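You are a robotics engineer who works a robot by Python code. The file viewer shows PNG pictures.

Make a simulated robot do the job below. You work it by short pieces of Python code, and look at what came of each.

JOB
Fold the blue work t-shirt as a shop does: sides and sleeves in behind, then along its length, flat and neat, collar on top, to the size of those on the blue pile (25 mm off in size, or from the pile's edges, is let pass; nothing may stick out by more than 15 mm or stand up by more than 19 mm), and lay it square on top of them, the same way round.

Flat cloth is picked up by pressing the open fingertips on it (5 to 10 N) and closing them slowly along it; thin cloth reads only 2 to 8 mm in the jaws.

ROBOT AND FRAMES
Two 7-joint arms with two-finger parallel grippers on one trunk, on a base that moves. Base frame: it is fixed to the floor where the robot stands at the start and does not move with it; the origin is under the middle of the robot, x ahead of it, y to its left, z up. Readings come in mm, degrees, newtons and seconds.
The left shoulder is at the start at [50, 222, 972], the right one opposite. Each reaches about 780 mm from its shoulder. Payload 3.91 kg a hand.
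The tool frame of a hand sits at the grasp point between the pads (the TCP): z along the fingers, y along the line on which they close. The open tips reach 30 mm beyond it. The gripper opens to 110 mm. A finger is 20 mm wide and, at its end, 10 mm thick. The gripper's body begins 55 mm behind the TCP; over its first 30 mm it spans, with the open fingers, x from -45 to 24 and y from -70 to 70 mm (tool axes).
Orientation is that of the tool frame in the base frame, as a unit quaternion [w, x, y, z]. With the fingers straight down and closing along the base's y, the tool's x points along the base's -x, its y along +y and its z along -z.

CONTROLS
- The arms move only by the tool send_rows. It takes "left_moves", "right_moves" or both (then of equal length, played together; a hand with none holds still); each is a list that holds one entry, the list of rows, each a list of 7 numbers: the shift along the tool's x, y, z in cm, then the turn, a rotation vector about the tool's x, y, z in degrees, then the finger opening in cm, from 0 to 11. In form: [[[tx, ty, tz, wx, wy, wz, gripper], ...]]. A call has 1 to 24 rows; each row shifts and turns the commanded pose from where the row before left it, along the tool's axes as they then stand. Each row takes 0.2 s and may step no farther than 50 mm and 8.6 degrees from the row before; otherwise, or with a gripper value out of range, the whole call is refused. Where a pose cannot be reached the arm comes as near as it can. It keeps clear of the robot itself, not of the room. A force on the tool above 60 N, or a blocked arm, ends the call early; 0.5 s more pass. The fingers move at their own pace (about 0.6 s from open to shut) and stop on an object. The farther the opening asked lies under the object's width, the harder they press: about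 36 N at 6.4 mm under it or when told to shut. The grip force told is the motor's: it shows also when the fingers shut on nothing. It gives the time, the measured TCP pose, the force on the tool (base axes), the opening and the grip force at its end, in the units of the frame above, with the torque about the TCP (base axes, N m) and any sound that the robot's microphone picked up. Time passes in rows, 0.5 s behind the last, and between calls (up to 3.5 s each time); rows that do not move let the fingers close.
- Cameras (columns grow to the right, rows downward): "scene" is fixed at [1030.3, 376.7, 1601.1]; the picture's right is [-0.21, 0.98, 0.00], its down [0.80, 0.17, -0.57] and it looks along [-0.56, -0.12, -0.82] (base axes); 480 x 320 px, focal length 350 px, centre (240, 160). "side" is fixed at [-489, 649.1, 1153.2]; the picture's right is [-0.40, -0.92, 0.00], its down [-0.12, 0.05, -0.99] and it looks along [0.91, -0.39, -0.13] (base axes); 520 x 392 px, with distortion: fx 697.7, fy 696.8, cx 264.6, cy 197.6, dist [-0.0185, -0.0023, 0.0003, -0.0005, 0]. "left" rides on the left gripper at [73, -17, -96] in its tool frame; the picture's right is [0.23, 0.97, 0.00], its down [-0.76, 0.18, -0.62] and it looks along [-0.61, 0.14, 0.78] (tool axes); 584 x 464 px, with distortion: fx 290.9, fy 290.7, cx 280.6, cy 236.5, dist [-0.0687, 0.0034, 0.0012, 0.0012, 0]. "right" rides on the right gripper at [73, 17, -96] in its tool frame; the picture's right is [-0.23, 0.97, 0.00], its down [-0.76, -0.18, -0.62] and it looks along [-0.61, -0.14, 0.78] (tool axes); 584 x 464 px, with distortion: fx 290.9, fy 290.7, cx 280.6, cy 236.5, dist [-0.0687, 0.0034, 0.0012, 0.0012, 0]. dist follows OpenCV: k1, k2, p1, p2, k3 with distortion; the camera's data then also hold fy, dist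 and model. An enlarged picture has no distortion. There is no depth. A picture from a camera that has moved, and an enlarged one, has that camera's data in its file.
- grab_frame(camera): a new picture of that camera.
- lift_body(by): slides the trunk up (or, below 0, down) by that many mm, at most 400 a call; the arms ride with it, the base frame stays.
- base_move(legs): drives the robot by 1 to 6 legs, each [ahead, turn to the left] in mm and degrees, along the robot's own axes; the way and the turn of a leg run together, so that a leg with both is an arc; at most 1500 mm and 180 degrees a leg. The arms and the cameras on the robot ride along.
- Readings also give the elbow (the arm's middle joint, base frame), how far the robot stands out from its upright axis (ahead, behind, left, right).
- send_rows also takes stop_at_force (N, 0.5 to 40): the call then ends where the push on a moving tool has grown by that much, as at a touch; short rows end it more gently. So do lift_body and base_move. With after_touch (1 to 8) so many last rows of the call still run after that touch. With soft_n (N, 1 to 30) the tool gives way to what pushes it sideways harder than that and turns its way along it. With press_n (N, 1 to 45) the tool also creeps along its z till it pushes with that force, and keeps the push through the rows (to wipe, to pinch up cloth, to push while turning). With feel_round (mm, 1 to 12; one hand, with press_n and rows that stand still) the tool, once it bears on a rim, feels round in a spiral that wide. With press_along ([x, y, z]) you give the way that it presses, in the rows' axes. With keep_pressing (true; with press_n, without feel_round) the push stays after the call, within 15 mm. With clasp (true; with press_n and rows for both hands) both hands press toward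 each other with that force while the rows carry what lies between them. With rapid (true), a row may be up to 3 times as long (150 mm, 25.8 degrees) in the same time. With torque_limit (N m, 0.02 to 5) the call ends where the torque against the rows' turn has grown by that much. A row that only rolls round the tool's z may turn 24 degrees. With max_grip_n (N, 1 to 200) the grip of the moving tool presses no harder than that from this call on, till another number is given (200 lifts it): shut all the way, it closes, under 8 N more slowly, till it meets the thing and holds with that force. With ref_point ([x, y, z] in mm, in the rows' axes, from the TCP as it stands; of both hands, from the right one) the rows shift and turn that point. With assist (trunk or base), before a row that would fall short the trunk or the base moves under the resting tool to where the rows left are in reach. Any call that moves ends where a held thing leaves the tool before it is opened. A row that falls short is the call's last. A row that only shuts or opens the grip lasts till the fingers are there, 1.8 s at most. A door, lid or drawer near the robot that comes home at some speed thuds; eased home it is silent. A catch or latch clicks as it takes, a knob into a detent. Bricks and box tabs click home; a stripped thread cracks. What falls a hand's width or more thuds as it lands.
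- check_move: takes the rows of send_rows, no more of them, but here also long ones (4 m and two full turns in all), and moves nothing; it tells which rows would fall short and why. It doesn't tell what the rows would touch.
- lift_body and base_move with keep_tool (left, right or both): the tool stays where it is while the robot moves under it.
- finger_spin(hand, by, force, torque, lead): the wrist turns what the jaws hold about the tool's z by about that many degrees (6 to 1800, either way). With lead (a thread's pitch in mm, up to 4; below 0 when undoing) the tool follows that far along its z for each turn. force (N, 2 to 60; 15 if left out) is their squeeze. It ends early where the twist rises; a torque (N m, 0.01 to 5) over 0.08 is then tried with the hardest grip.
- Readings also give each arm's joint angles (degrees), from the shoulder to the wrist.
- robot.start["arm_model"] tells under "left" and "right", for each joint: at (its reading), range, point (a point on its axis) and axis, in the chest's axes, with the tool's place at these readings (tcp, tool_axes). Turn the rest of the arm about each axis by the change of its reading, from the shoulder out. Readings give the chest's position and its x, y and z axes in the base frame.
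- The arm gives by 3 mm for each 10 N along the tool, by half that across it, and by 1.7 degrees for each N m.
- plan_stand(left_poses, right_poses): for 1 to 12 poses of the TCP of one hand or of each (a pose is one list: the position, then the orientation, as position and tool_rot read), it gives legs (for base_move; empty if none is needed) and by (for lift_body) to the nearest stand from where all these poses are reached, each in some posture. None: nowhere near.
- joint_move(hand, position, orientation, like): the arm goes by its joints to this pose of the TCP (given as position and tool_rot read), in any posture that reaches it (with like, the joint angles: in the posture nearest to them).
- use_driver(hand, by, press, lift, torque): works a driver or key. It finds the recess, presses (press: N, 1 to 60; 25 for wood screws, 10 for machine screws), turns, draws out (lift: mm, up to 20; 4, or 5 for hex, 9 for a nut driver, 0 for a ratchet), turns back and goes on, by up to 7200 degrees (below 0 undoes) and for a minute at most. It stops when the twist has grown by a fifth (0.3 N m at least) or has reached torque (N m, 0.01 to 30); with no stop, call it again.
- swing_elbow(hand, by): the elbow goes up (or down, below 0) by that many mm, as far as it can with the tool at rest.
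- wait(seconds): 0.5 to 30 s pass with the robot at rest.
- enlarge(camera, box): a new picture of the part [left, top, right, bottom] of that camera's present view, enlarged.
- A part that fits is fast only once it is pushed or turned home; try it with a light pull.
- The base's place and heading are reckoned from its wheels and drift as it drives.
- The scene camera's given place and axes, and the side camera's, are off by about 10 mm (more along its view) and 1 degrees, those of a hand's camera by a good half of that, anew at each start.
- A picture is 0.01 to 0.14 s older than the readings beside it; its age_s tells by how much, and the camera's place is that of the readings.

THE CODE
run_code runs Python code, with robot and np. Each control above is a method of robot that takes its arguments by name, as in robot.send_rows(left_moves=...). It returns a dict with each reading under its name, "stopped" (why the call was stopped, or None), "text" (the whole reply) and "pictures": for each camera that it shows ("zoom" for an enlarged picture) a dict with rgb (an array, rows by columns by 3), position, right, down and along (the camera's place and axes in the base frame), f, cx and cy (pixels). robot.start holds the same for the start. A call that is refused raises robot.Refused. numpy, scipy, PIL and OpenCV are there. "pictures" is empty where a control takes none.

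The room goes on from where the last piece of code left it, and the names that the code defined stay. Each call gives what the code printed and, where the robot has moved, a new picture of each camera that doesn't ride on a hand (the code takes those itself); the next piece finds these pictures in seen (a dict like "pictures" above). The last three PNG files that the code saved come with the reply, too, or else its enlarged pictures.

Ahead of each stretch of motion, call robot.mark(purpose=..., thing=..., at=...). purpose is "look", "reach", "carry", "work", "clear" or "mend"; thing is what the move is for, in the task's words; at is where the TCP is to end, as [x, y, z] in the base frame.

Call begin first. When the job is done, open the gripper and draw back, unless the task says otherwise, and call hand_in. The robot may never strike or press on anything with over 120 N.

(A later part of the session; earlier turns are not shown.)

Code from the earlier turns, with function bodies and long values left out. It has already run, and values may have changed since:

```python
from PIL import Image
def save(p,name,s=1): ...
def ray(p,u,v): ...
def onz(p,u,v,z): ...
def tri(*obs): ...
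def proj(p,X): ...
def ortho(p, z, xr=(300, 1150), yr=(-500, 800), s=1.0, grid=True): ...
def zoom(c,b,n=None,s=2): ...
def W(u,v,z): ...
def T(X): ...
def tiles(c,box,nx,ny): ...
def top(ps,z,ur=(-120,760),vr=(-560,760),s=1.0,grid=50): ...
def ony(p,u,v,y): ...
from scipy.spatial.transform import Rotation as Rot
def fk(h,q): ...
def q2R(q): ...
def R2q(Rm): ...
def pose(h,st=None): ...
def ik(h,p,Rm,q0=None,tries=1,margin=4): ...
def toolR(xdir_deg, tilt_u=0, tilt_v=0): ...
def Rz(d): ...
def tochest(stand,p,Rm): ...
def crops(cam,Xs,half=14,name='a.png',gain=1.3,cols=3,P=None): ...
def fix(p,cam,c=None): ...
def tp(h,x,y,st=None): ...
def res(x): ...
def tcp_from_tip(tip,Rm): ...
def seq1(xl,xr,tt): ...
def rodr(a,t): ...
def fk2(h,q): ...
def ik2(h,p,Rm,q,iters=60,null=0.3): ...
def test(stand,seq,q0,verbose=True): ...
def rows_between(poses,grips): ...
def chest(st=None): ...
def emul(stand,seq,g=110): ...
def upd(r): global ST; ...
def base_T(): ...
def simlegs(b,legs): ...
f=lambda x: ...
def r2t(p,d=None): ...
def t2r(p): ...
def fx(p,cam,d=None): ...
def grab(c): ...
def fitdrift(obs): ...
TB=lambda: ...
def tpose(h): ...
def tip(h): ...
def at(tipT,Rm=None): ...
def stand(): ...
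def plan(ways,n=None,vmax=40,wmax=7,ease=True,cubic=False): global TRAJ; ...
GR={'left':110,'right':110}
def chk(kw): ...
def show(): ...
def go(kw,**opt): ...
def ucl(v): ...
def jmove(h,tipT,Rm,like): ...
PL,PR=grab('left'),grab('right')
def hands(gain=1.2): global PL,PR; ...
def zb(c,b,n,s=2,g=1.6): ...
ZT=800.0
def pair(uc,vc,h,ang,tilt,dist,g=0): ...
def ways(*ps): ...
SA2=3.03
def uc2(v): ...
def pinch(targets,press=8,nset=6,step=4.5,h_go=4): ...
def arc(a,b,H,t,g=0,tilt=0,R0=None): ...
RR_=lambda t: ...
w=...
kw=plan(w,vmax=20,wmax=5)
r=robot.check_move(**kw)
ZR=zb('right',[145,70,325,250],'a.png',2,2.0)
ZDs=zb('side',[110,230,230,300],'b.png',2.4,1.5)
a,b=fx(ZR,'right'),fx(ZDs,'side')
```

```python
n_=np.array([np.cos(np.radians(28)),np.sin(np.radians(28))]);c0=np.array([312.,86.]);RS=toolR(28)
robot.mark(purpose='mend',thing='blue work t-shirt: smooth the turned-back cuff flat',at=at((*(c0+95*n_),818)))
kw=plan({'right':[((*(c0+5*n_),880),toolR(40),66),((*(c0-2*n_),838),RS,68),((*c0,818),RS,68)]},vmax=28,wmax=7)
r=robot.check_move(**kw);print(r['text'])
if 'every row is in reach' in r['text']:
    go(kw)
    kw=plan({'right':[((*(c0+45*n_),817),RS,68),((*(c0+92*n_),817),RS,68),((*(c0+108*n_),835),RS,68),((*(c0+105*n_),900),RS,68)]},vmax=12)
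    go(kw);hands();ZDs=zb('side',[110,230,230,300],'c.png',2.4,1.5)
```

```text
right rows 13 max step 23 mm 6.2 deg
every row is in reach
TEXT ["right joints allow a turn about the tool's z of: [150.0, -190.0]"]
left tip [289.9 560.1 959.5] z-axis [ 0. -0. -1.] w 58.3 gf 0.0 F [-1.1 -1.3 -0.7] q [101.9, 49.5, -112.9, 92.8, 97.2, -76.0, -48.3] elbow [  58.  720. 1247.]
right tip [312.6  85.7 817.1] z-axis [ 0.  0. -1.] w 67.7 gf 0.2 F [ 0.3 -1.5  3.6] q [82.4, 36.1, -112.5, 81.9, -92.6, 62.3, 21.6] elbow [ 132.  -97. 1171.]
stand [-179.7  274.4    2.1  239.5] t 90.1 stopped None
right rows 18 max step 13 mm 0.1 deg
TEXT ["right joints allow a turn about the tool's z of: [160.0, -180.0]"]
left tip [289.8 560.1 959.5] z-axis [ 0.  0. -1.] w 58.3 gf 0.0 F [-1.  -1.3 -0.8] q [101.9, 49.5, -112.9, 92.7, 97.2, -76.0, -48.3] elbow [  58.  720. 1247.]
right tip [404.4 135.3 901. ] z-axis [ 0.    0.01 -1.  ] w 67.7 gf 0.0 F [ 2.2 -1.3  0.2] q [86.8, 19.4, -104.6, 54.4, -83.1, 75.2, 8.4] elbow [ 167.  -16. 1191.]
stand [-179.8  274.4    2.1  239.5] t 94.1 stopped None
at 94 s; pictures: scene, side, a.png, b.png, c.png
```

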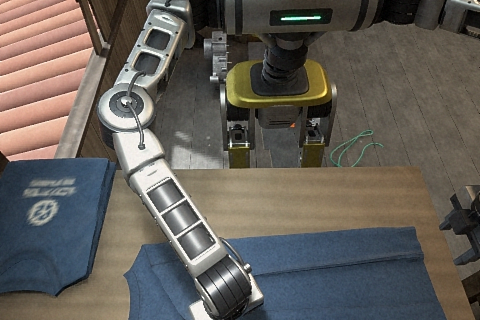

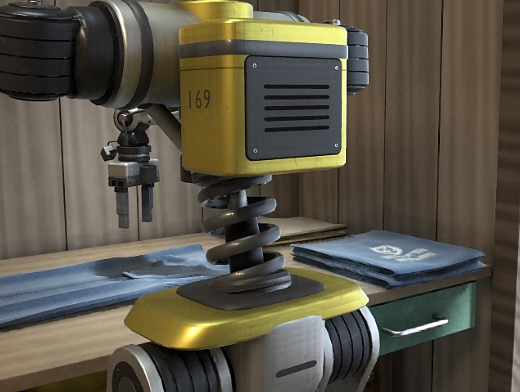

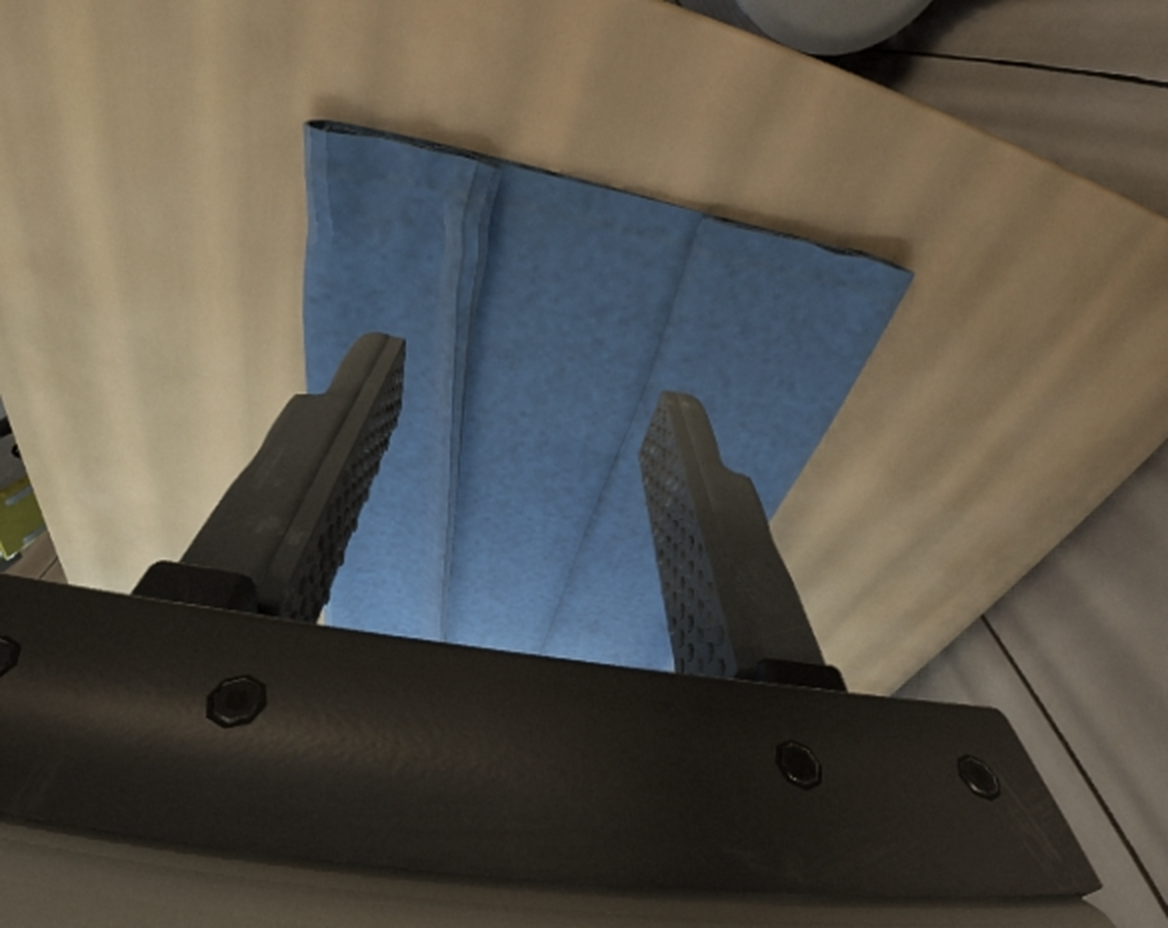

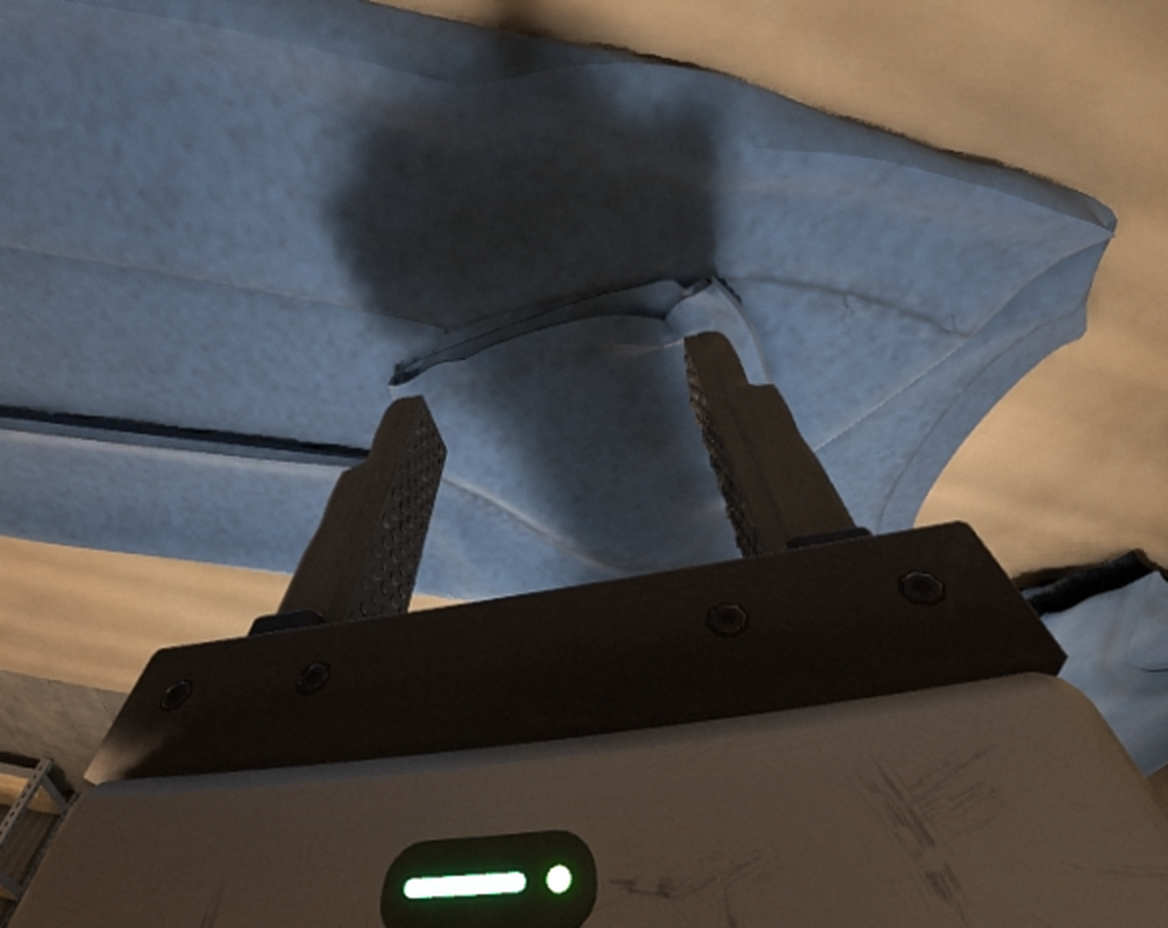

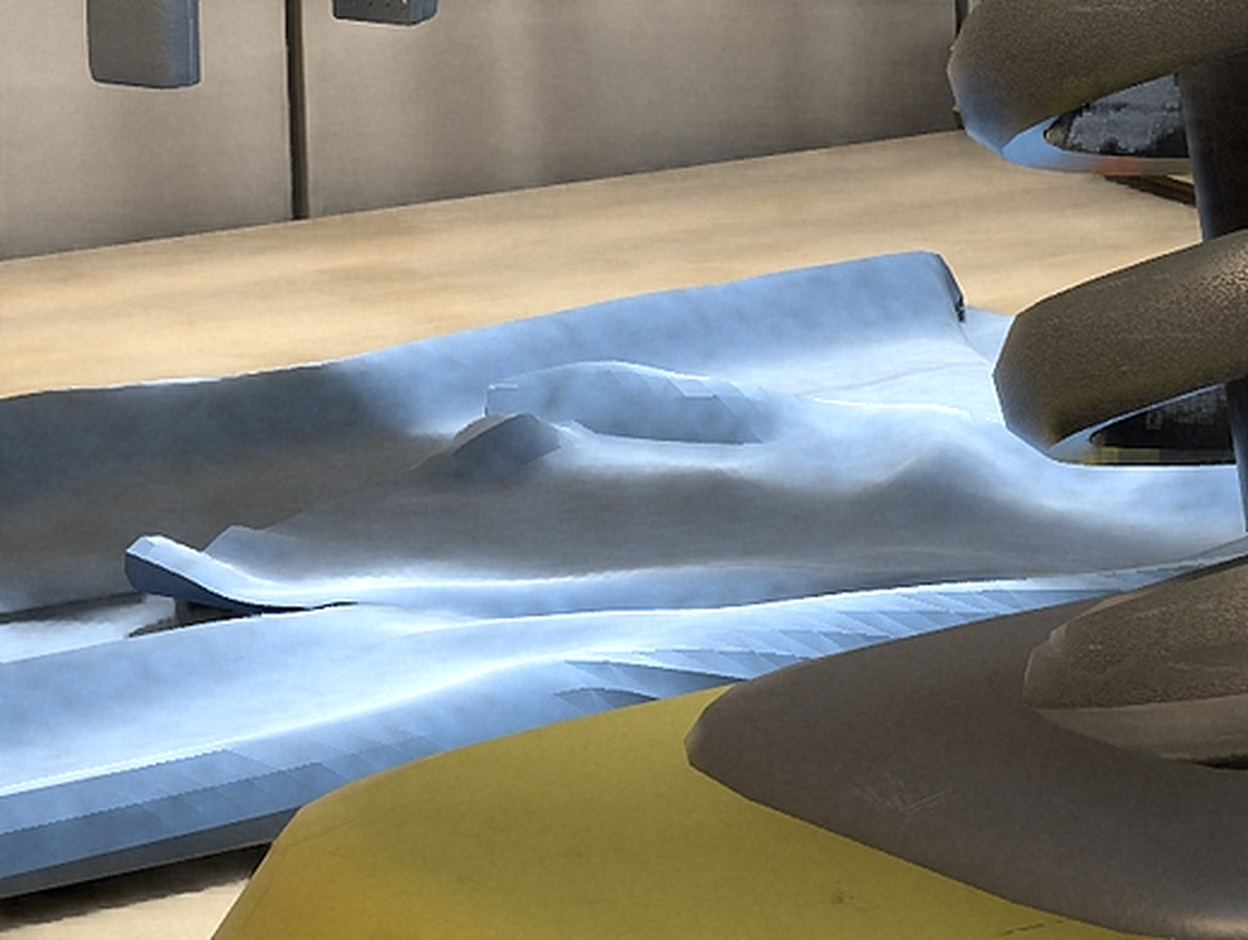

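```python
Image.fromarray(np.hstack([top(fx(PL,'left'),808,(150,520),(380,660),2),top(fx(PR,'right'),810,(150,520),(-140,260),2)])).save('a.png')
def emul2(stand_,seq,g=60):
    c,A=chest();kw={}
    for h,s in seq.items():
        ps=[pose(h)]
        for tp_,Rm in s:
            p,Rc=tochest(stand_,tcp_from_tip(tp_,Rm),Rm);ps.append((c+A@p,A@Rc))
        kw[h+'_moves']=[rows_between(ps,[g]*len(s))]
    try: return robot.check_move(**kw)['text']
    except robot.Refused as e: return 'REFUSED '+str(e)
SA3=2.6
def R3(tu,tv): return Rz(SA3)@Rot.from_rotvec(np.radians([tv,0,0])).as_matrix()@toolR(180,tu)
def hem(v,h,tv,tl,tr):
    u=316-(v-546)*np.tan(np.radians(SA3))
    return {'left':((u-86,v-4,ZT+h),R3(tl,tv)),'right':((u+86,v+4,ZT+h),R3(tr,tv))}
for hd,tl,tr,lift in((25,25,25,240),(30,25,20,240),(30,25,20,140),(35,20,12,140),(40,15,5,140)):
    path=[(500,110,0),(546,5,0),(600,100,20),(640,230,35),(520,250,25),(400,200,15),(300,110,10),(235,30,10),(170,30,0)]
    print(hd,tl,tr,lift,emul2((-180,274,hd,lift),ways(*[hem(v,h,tv,tl,tr) for v,h,tv in path])))
```

```text
25 25 25 240 left hand would fall short: row 8, 9 (row 8: the arm would meet the robot's body; short by 30.0 mm and 0.0 degrees; no clear posture reaches the last pose from here; it does with the tool turned by [-27.0, 4.0, -13.0] degrees about the base axes; with assist the robot looks for a place from which the rows are in reach)
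right hand would fall short: row 2, 3 (row 2: the arm is stretched; short by 37.0 mm and 0.0 degrees; another posture of the arm reaches the last pose; with assist the robot looks for a place from which the rows are in reach)
30 25 20 240 left hand would fall short: row 8, 9 (row 8: joint 2 at its end (1 is at the shoulder); short by 64.0 mm and 0.0 degrees; no clear posture reaches the last pose from here; it does with the tool turned by [-26.0, 6.0, -13.0] degrees about the base axes; with assist the robot looks for a place from which the rows are in reach)
right hand would fall short: row 2 (row 2: the arm is stretched; short by 20.0 mm and 0.0 degrees; another posture of the arm reaches the last pose; with assist the robot looks for a place from which the rows are in reach)
30 25 20 140 left hand would fall short: row 8, 9 (row 8: joint 2 at its end (1 is at the shoulder); short by 66.0 mm and 0.0 degrees; no clear posture reaches the last pose from here; it does with the tool turned by [-26.0, 6.0, -13.0] degrees about the base axes; with assist the robot looks for a place from which the rows are in reach)
35 20 12 140 left hand would fall short: row 7, 8, 9 (row 7: joint 2 at its end (1 is at the shoulder); short by 22.0 mm and 1.0 degrees; no clear posture reaches the last pose from here; with assist the robot looks for a place from which the rows are in reach)
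40 15 5 140 left hand would fall short: row 7, 8, 9 (row 7: the arm would meet the robot's body; short by 109.0 mm and 4.0 degrees; no clear posture reaches the last pose from here; with assist the robot looks for a place from which the rows are in reach)
at 94 s; pictures: scene, side, a.png
```

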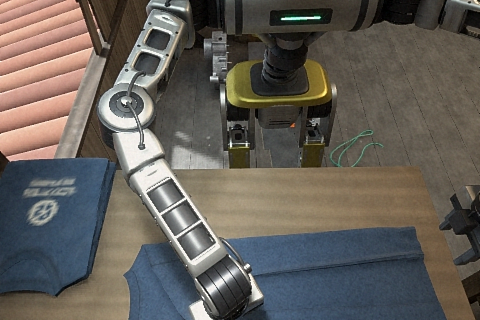

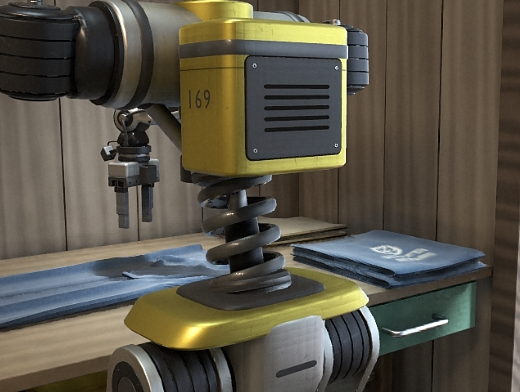

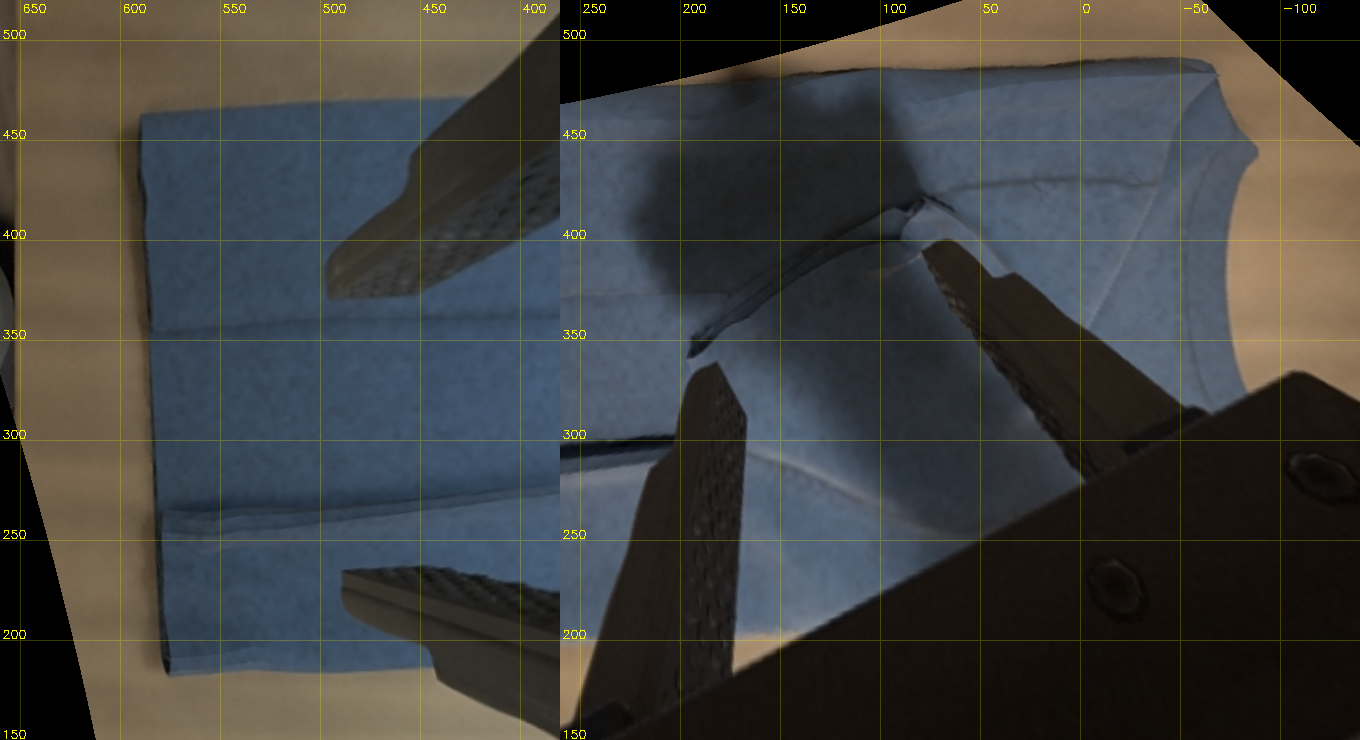

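```python
for hd,tl,tr,lift in((40,10,12,240),(44,10,8,240),(40,10,5,140),(40,0,0,100)):
    path=[(500,110,0),(546,5,0),(600,100,20),(640,230,35),(560,255,25),(500,255,20)]
    print('A',hd,tl,tr,lift,emul2((-180,274,hd,lift),ways(*[hem(v,h,tv,tl,tr) for v,h,tv in path])))
for hd,tl,tr,lift in((10,10,12,240),(0,10,12,240),(5,10,5,140),(-5,10,5,140)):
    path=[(450,250,20),(400,200,15),(300,110,10),(245,30,10),(180,30,0),(215,5,0)]
    print('B',hd,tl,tr,lift,emul2((-180,274,hd,lift),ways(*[hem(v,h,tv,tl,tr) for v,h,tv in path])))
```

```text
A 40 10 12 240 every row is in reach
A 44 10 8 240 every row is in reach
A 40 10 5 140 every row is in reach
A 40 0 0 100 every row is in reach
B 10 10 12 240 every row is in reach
B 0 10 12 240 right hand would fall short: row 1 (row 1: joint 2 at its end (1 is at the shoulder); short by 14.0 mm and 5.0 degrees; another posture of the arm reaches the last pose; with assist the robot looks for a place from which the rows are in reach)
B 5 10 5 140 right hand would fall short: row 1, 2 (row 1: joint 2 at its end (1 is at the shoulder); short by 42.0 mm and 16.0 degrees; another posture of the arm reaches the last pose; with assist the robot looks for a place from which the rows are in reach)
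B -5 10 5 140 right hand would fall short: row 1, 2, 3 (row 1: joint 2 at its end (1 is at the shoulder); short by 103.0 mm and 36.0 degrees; another posture of the arm reaches the last pose; with assist the robot looks for a place from which the rows are in reach)
at 94 s; pictures: scene, side
```

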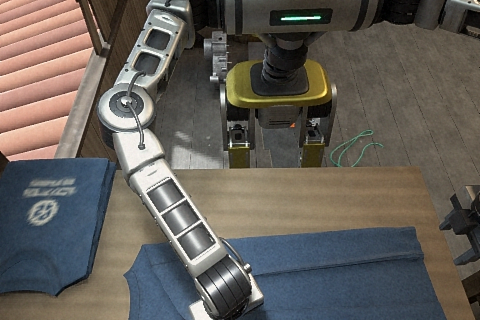

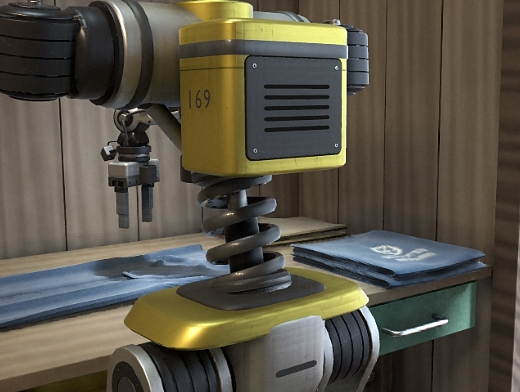

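```python
ZH=zb('scene',[205,45,355,175],'a.png',2.6,1.5);ZH2=zb('side',[90,260,400,392],'b.png',2.2,1.4)
```

```text
at 94 s; pictures: a.png, b.png
```

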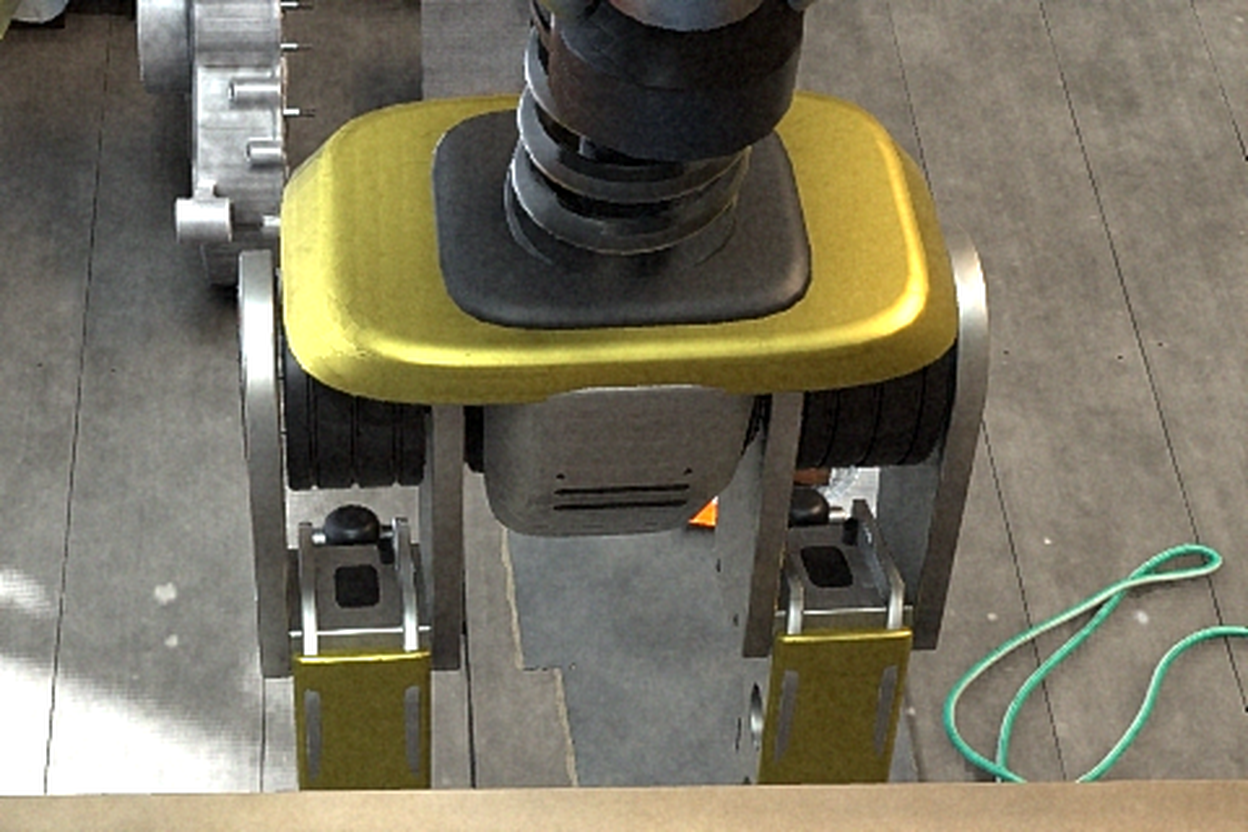

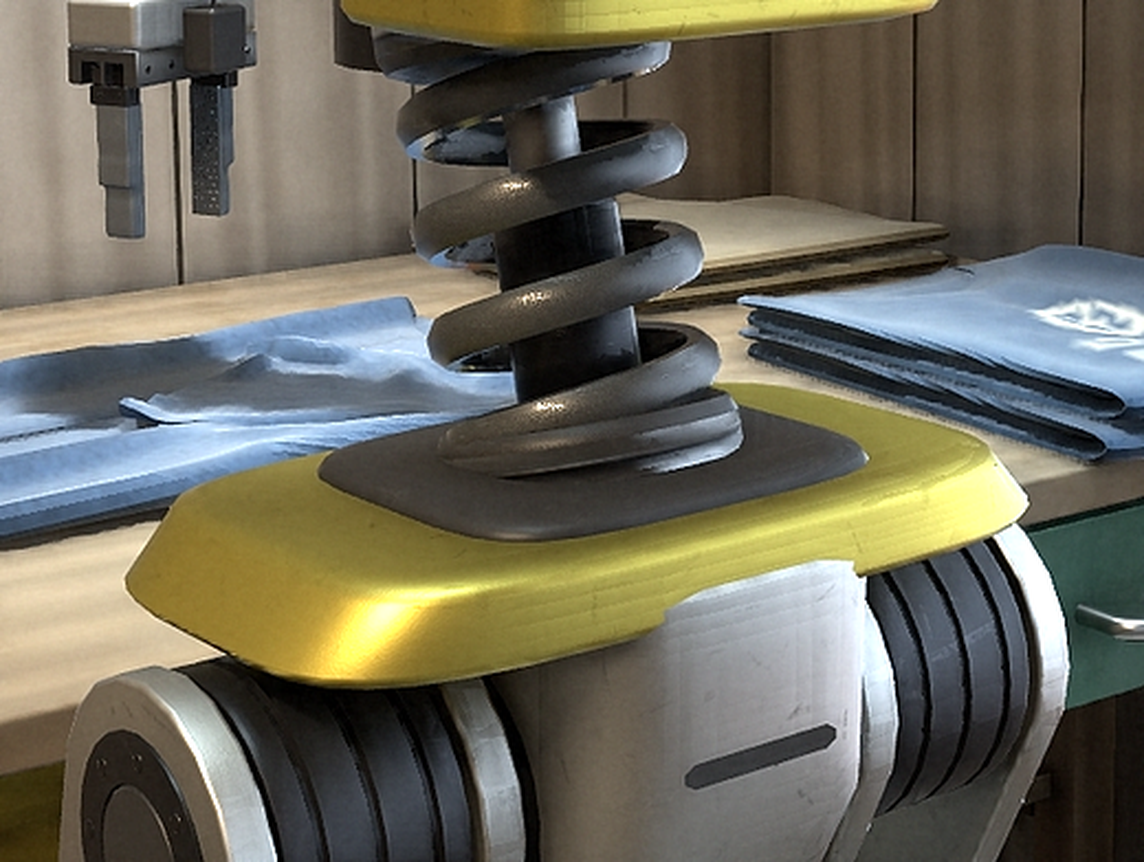

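```python
st=stand();a,b=fx(ZH,'scene'),fx(ZH2,'side')
def rb(X): return (Rz(st[2]).T@(T(X)-[st[0],st[1],0])).round()
X,e=tri((a,935/2.6,362/2.6),(b,127/2.2,580/2.2));print('pelvis front left corner',rb(X),e)
X,e=tri((a,800/2.6,305/2.6),(b,320/2.2,470/2.2));print('dark plate front left',rb(X),e)
def sym(pl,pr):
    zs=np.arange(300,1000,2.);v=[abs(rb(onz(a,pl[0]/2.6,pl[1]/2.6,z))[1]+rb(onz(a,pr[0]/2.6,pr[1]/2.6,z))[1]) for z in zs];z=zs[int(np.argmin(v))]
    return rb(onz(a,pl[0]/2.6,pl[1]/2.6,z)),rb(onz(a,pr[0]/2.6,pr[1]/2.6,z))
print('thigh plate end',sym((936,648),(264,677)));print('yellow top',sym((912,630),(296,657)));print('pelvis corner',sym((935,362),(305,378)))
for z in (600,650,700,750,800): print(z,rb(onz(a,264/2.6,677/2.6,z)),rb(onz(a,296/2.6,657/2.6,z)),rb(onz(a,245/2.6,400/2.6,z)))
```

```text
pelvis front left corner [ 32. 134. 896.] [2.3, 2.3]
dark plate front left [ 21.  71. 924.] [0.2, 0.2]
thigh plate end (array([ 44., 168., 706.]), array([  44., -168.,  706.]))
yellow top (array([ 49., 151., 728.]), array([  49., -151.,  728.]))
pelvis corner (array([ 10., 141., 874.]), array([   4., -141.,  874.]))
600 [ -34. -171.  600.] [ -47. -153.  600.] [-244. -179.  600.]
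650 [   3. -170.  650.] [  -9. -152.  650.] [-197. -177.  650.]
700 [  40. -168.  700.] [  28. -152.  700.] [-149. -175.  700.]
750 [  77. -166.  750.] [  66. -151.  750.] [-102. -173.  750.]
800 [ 114. -165.  800.] [ 104. -150.  800.] [ -54. -171.  800.]
at 94 s; pictures: none, as the robot has not moved
```

```python
def hem2(v,h,tv,tl,tr,half=86):
    u=316-(v-546)*np.tan(np.radians(SA3))
    return {'left':((u-half,v-4,ZT+h),R3(tl,tv)),'right':((u+half,v+4,ZT+h),R3(tr,tv))}
for hd,lift in((40,110),(38,110)):
    path=[(546,40,0),(546,5,0),(600,90,18),(645,220,35),(560,255,25),(470,235,18),(420,205,15)]
    print('A',hd,lift,emul2((-180,274,hd,lift),ways(*[hem2(v,h,tv,0,0) for v,h,tv in path])))
for hd,lift in((10,110),(14,110),(18,110)):
    path=[(420,205,15,86),(330,130,20,86),(250,30,25,86),(185,25,0,86),(220,50,0,100),(220,5,0,100),(240,120,0,100),(300,280,0,100)]
    print('B',hd,lift,emul2((-180,274,hd,lift),ways(*[hem2(v,h,tv,0,0,hf) for v,h,tv,hf in path])))
```

```text
A 40 110 left hand would fall short: row 7 (row 7: joint 2 at its end (1 is at the shoulder); short by 36.0 mm and 2.0 degrees; no clear posture reaches the last pose from here; it does with the tool turned by [-14.0, 6.0, 0.0] degrees about the base axes; with assist the robot looks for a place from which the rows are in reach)
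A 38 110 left hand would fall short: row 7 (row 7: the arm would meet the robot's body; short by 19.0 mm and 1.0 degrees; no clear posture reaches the last pose from here; it does with the base 100.0 mm ahead and 0.0 to the left; it does with the tool turned by [-14.0, 5.0, 0.0] degrees about the base axes; with assist the robot looks for a place from which the rows are in reach)
B 10 110 left hand would fall short: row 3, 8 (row 3: joint 2 at its end (1 is at the shoulder); short by 6.0 mm and 0.0 degrees; another posture of the arm reaches the last pose; with assist the robot looks for a place from which the rows are in reach)
right hand would fall short: row 1, 8 (row 1: the arm is stretched; short by 24.0 mm and 11.0 degrees; no clear posture reaches the last pose from here; it does with the base 100.0 mm ahead and 0.0 to the left; it does with the tool turned by [24.0, -18.0, 0.0] degrees about the base axes; with assist the robot looks for a place from which the rows are in reach)
B 14 110 left hand would fall short: row 3, 4 (row 3: joint 2 at its end (1 is at the shoulder); short by 38.0 mm and 1.0 degrees; another posture of the arm reaches the last pose; with assist the robot looks for a place from which the rows are in reach)
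right hand would fall short: row 8 (row 8: the arm would meet the other arm; short by 28.0 mm and 0.0 degrees; no clear posture reaches the last pose from here; it does with the base 100.0 mm ahead and 0.0 to the left; it does with the tool turned by [22.0, -20.0, 0.0] degrees about the base axes; with assist the robot looks for a place from which the rows are in reach)
B 18 110 left hand would fall short: row 3, 4 (row 3: joint 2 at its end (1 is at the shoulder); short by 71.0 mm and 3.0 degrees; another posture of the arm reaches the last pose; with assist the robot looks for a place from which the rows are in reach)
at 94 s; pictures: scene, side
```

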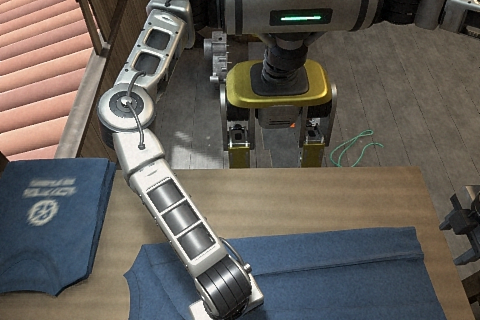

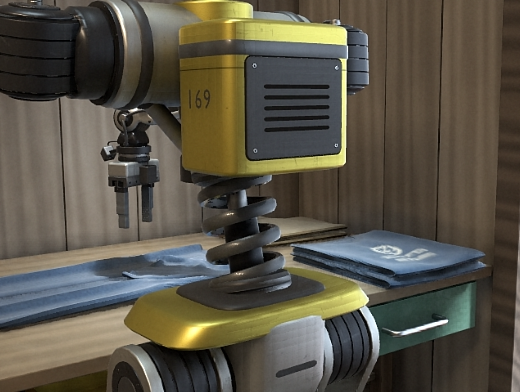

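```python
st=stand();dh=40-st[2];Cb=np.array([st[0],st[1],0])
tR=Rz(-dh)@(np.array([420,548,ZT+95])-Cb)+Cb;RRr=Rz(-dh)@R3(17,0)
kw=plan({'left':[((226,542,ZT+90),R3(10,0),50)],'right':[(tR,RRr,50)]},vmax=35,wmax=7.2)
r=robot.check_move(**kw);print(r['text'])
if 'every row is in reach' in r['text']:
    robot.mark(purpose='reach',thing='blue work t-shirt, hem',at=at((230,547,ZT+6)))
    go(kw)
    r=upd(robot.base_move(legs=[[0,round(float(dh),1)]],keep_tool='left'));show();print([l for l in r['text'].split('\n') if not l.startswith(('left_','right_'))])
    hands()
    Image.fromarray(np.hstack([top(fx(PL,'left'),806,(120,520),(400,700),2),top(fx(PR,'right'),806,(120,520),(400,700),2)])).save('c.png')
```

```text
left rows 19 max step 6 mm 5.2 deg
right rows 19 max step 3 mm 6.8 deg
every row is in reach
TEXT ["left joints allow a turn about the tool's z of: [240.0, -110.0]", "right joints allow a turn about the tool's z of: [270.0, -60.0]"]
left tip [225.3 541.7 889.7] z-axis [ 0.17  0.01 -0.98] w 49.2 gf 0.0 F [-0.3 -0.5 -0.2] q [93.3, 59.0, -116.4, 115.9, 71.1, -63.2, 62.7] elbow [  22.  750. 1216.]
right tip [462.  121.9 894.8] z-axis [ 0.24 -0.17 -0.96] w 49.7 gf 0.0 F [ 1.8 -0.5  0.4] q [86.2, 12.8, -110.0, 47.1, -95.8, 67.6, -103.8] elbow [ 173.   18. 1189.]
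stand [-179.8  274.2    2.1  243.3] t 98.4 stopped None
left tip [223.  547.2 889.7] z-axis [ 0.17  0.01 -0.98] w 49.2 gf 0.1 F [-0.8 -0.6 -0.3] q [87.6, 3.8, -107.5, 75.5, 85.8, -64.1, 36.8] elbow [ -61.  670. 1193.]
right tip [417.1 555.6 894.9] z-axis [ 0.29  0.01 -0.96] w 49.7 gf 0.1 F [ 1.3 -0.1  3.6] q [87.3, 12.4, -112.0, 47.1, -93.8, 67.2, -103.8] elbow [ 256.  294. 1191.]
stand [-179.7  274.5   40.6  239.9] t 104.6 stopped None
['time_s: 104.6', 'trunk travel left (down, up): [-454.0, 29.0]', 'robot x, y, heading: [296.2, 343.7, 52.7]', 'stands out: [670.0, 290.0, 290.0, 340.0]', 'chest position: [296.5, 344.5, 1211.9]', 'chest axes: [[0.6049, 0.7963, 0.0], [-0.7963, 0.6049, -0.0001], [0.0, 0.0001, 1.0]]']
at 105 s; pictures: scene, side, a.png, b.png, c.png
```

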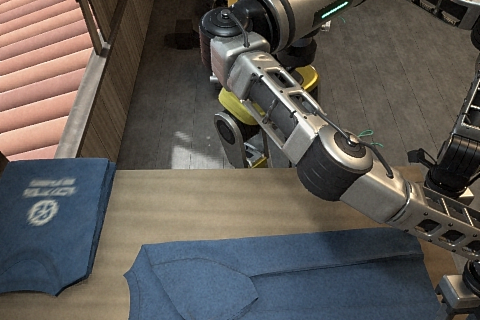

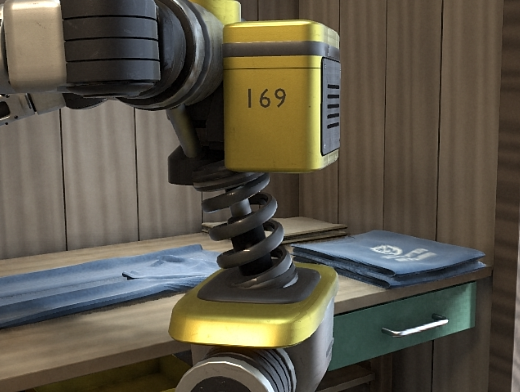

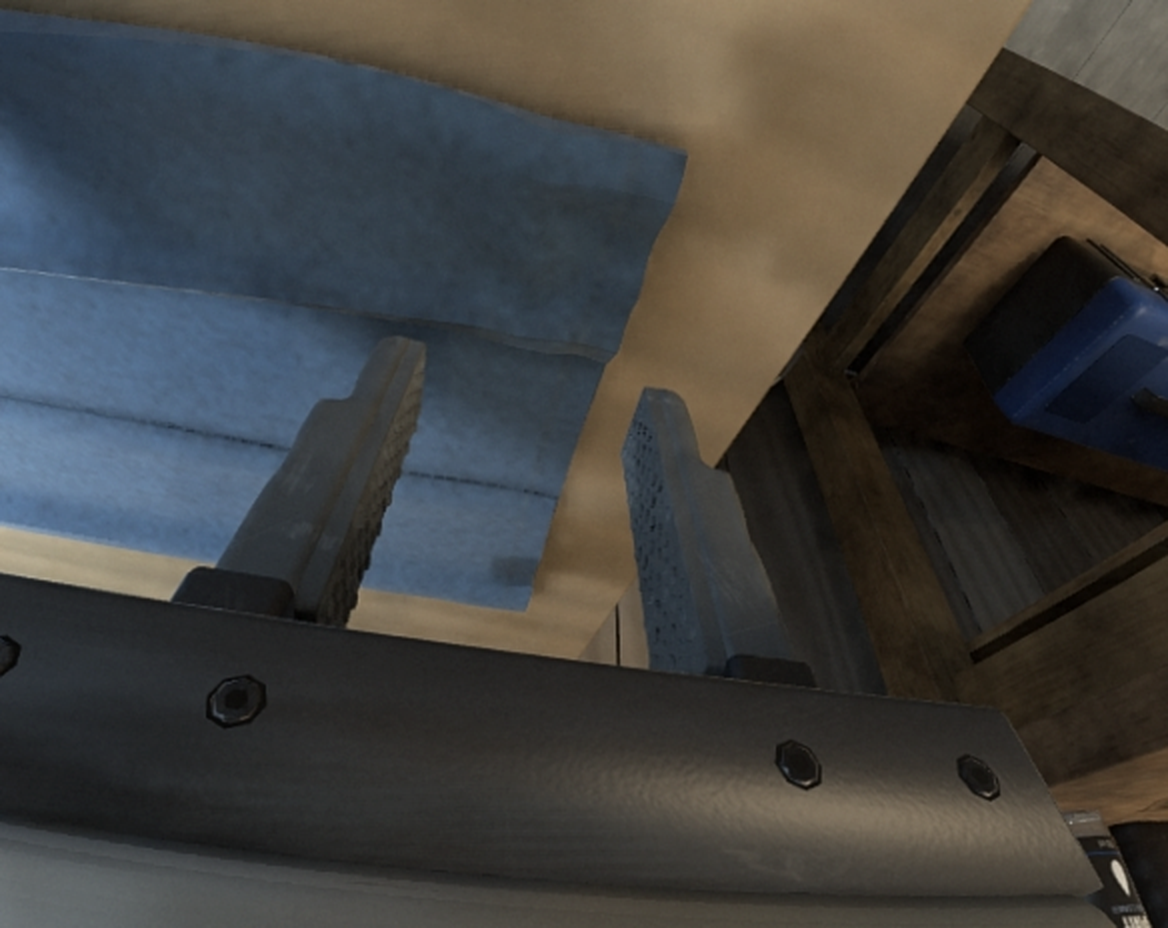

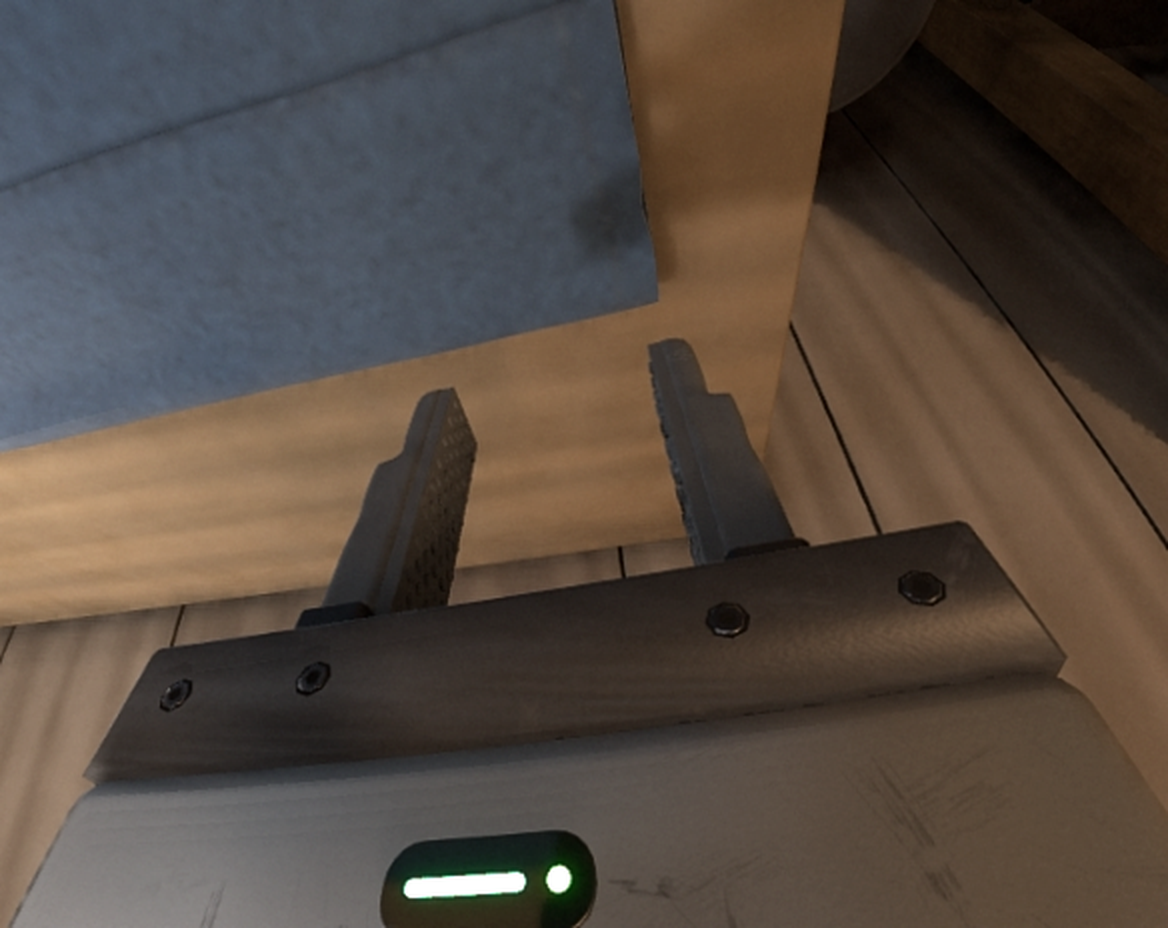

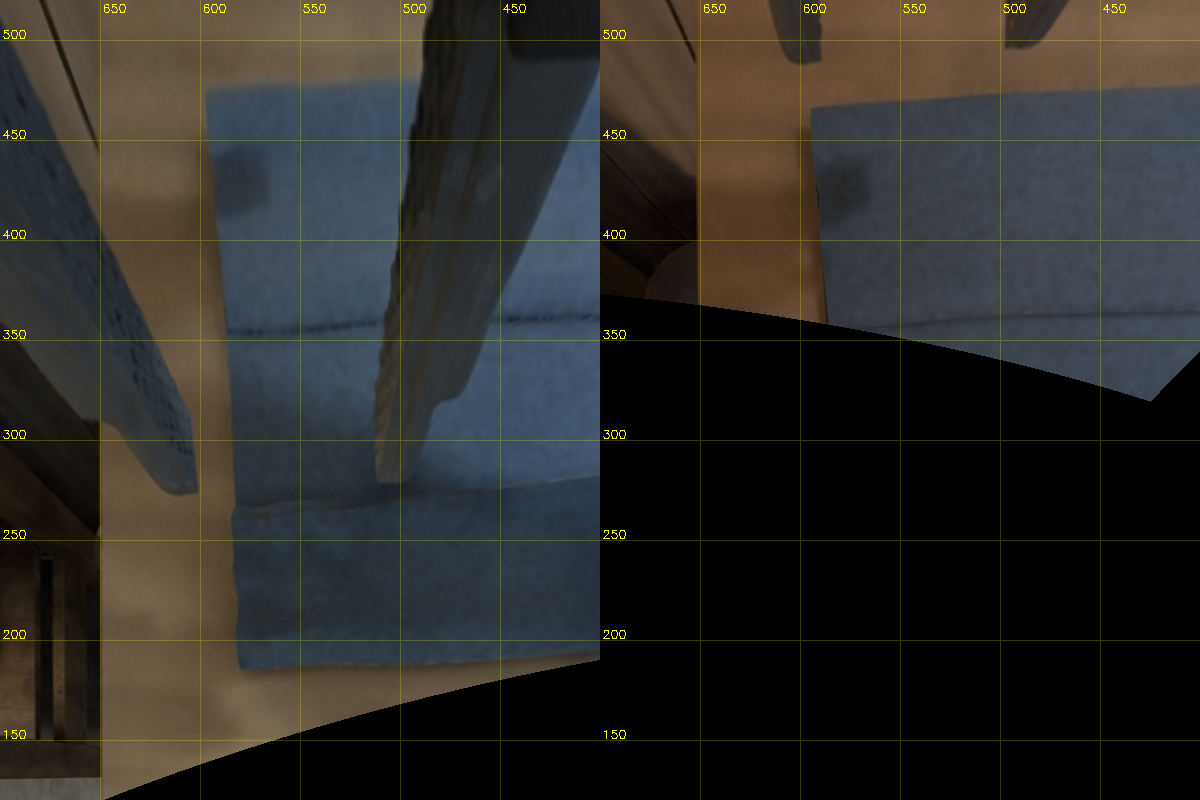

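```python
TS=[fx(p,'scene') for p in tiles('scene',[90,200,480,320],3,1)]
Image.fromarray(top(TS,808,(140,400),(-180,660),1.7)).save('c.png')
gL=np.array([228.,548.]);gR=np.array([402.,555.5])
kw=plan({'left':[((*gL,ZT+22),R3(10,0),52)],'right':[((*gR,ZT+22),R3(13,0),52)]},n=6)
r=robot.check_move(**kw);print(r['text'])
def pinch2(press=8,nset=8,seq=None,dz=0.3,hs=('left','right')):
    kw={}
    for h in hs:
        g=GR[h];sq=seq or [x for x in np.arange(g-5,12,-5)]+[0,0,0]
        kw[h+'_moves']=[[[0,0,dz,0,0,0,g/10]]+[[0,0,0,0,0,0,g/10]]*nset+[[0,0,0,0,0,0,float(x)/10] for x in sq]]
    return go(kw,press_n=press)
if 'every row is in reach' in r['text']:
    go(kw)
    pinch2(press=9,nset=9,dz=0.6,seq=[47,42,37,32,27,22,17,12,0,0,0])
    hands()
```

```text
left rows 6 max step 15 mm 0.2 deg
right rows 6 max step 17 mm 1.0 deg
every row is in reach
TEXT ["left joints allow a turn about the tool's z of: [200.0, -140.0]", "right joints allow a turn about the tool's z of: [280.0, -60.0]"]
left tip [227.9 547.8 821.7] z-axis [ 0.17  0.01 -0.98] w 52.3 gf 0.1 F [-0.9 -1.8 -0.7] q [79.1, 0.5, -109.8, 66.5, 81.6, -59.1, 33.3] elbow [ -54.  653. 1149.]
right tip [401.9 555.5 822.3] z-axis [ 0.23  0.01 -0.97] w 52.8 gf 0.1 F [ 1.5 -0.4  0.7] q [78.1, 7.7, -110.8, 36.0, -92.3, 62.4, -108.1] elbow [ 237.  310. 1144.]
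stand [-179.8  274.4   40.6  240. ] t 106.2 stopped None
TEXT ["left joints allow a turn about the tool's z of: [200.0, -140.0]", "right joints allow a turn about the tool's z of: [280.0, -50.0]"]
left tip [232.8 547.5 805.6] z-axis [ 0.18  0.01 -0.98] w 4.8 gf 10.9 F [ 0.7 -0.2  9.4] q [76.5, -1.2, -109.6, 62.3, 80.7, -57.9, 31.4] elbow [ -52.  643. 1136.]
right tip [406.7 557.3 806.2] z-axis [ 0.23  0.02 -0.97] w 7.2 gf 19.8 F [2.3 1.4 9.8] q [74.7, 3.8, -109.6, 26.3, -91.1, 61.0, -113.8] elbow [ 220.  324. 1127.]
stand [-181.1  273.7   40.6  240. ] t 116.1 stopped None
at 116 s; pictures: scene, side, c.png, a.png, b.png
```

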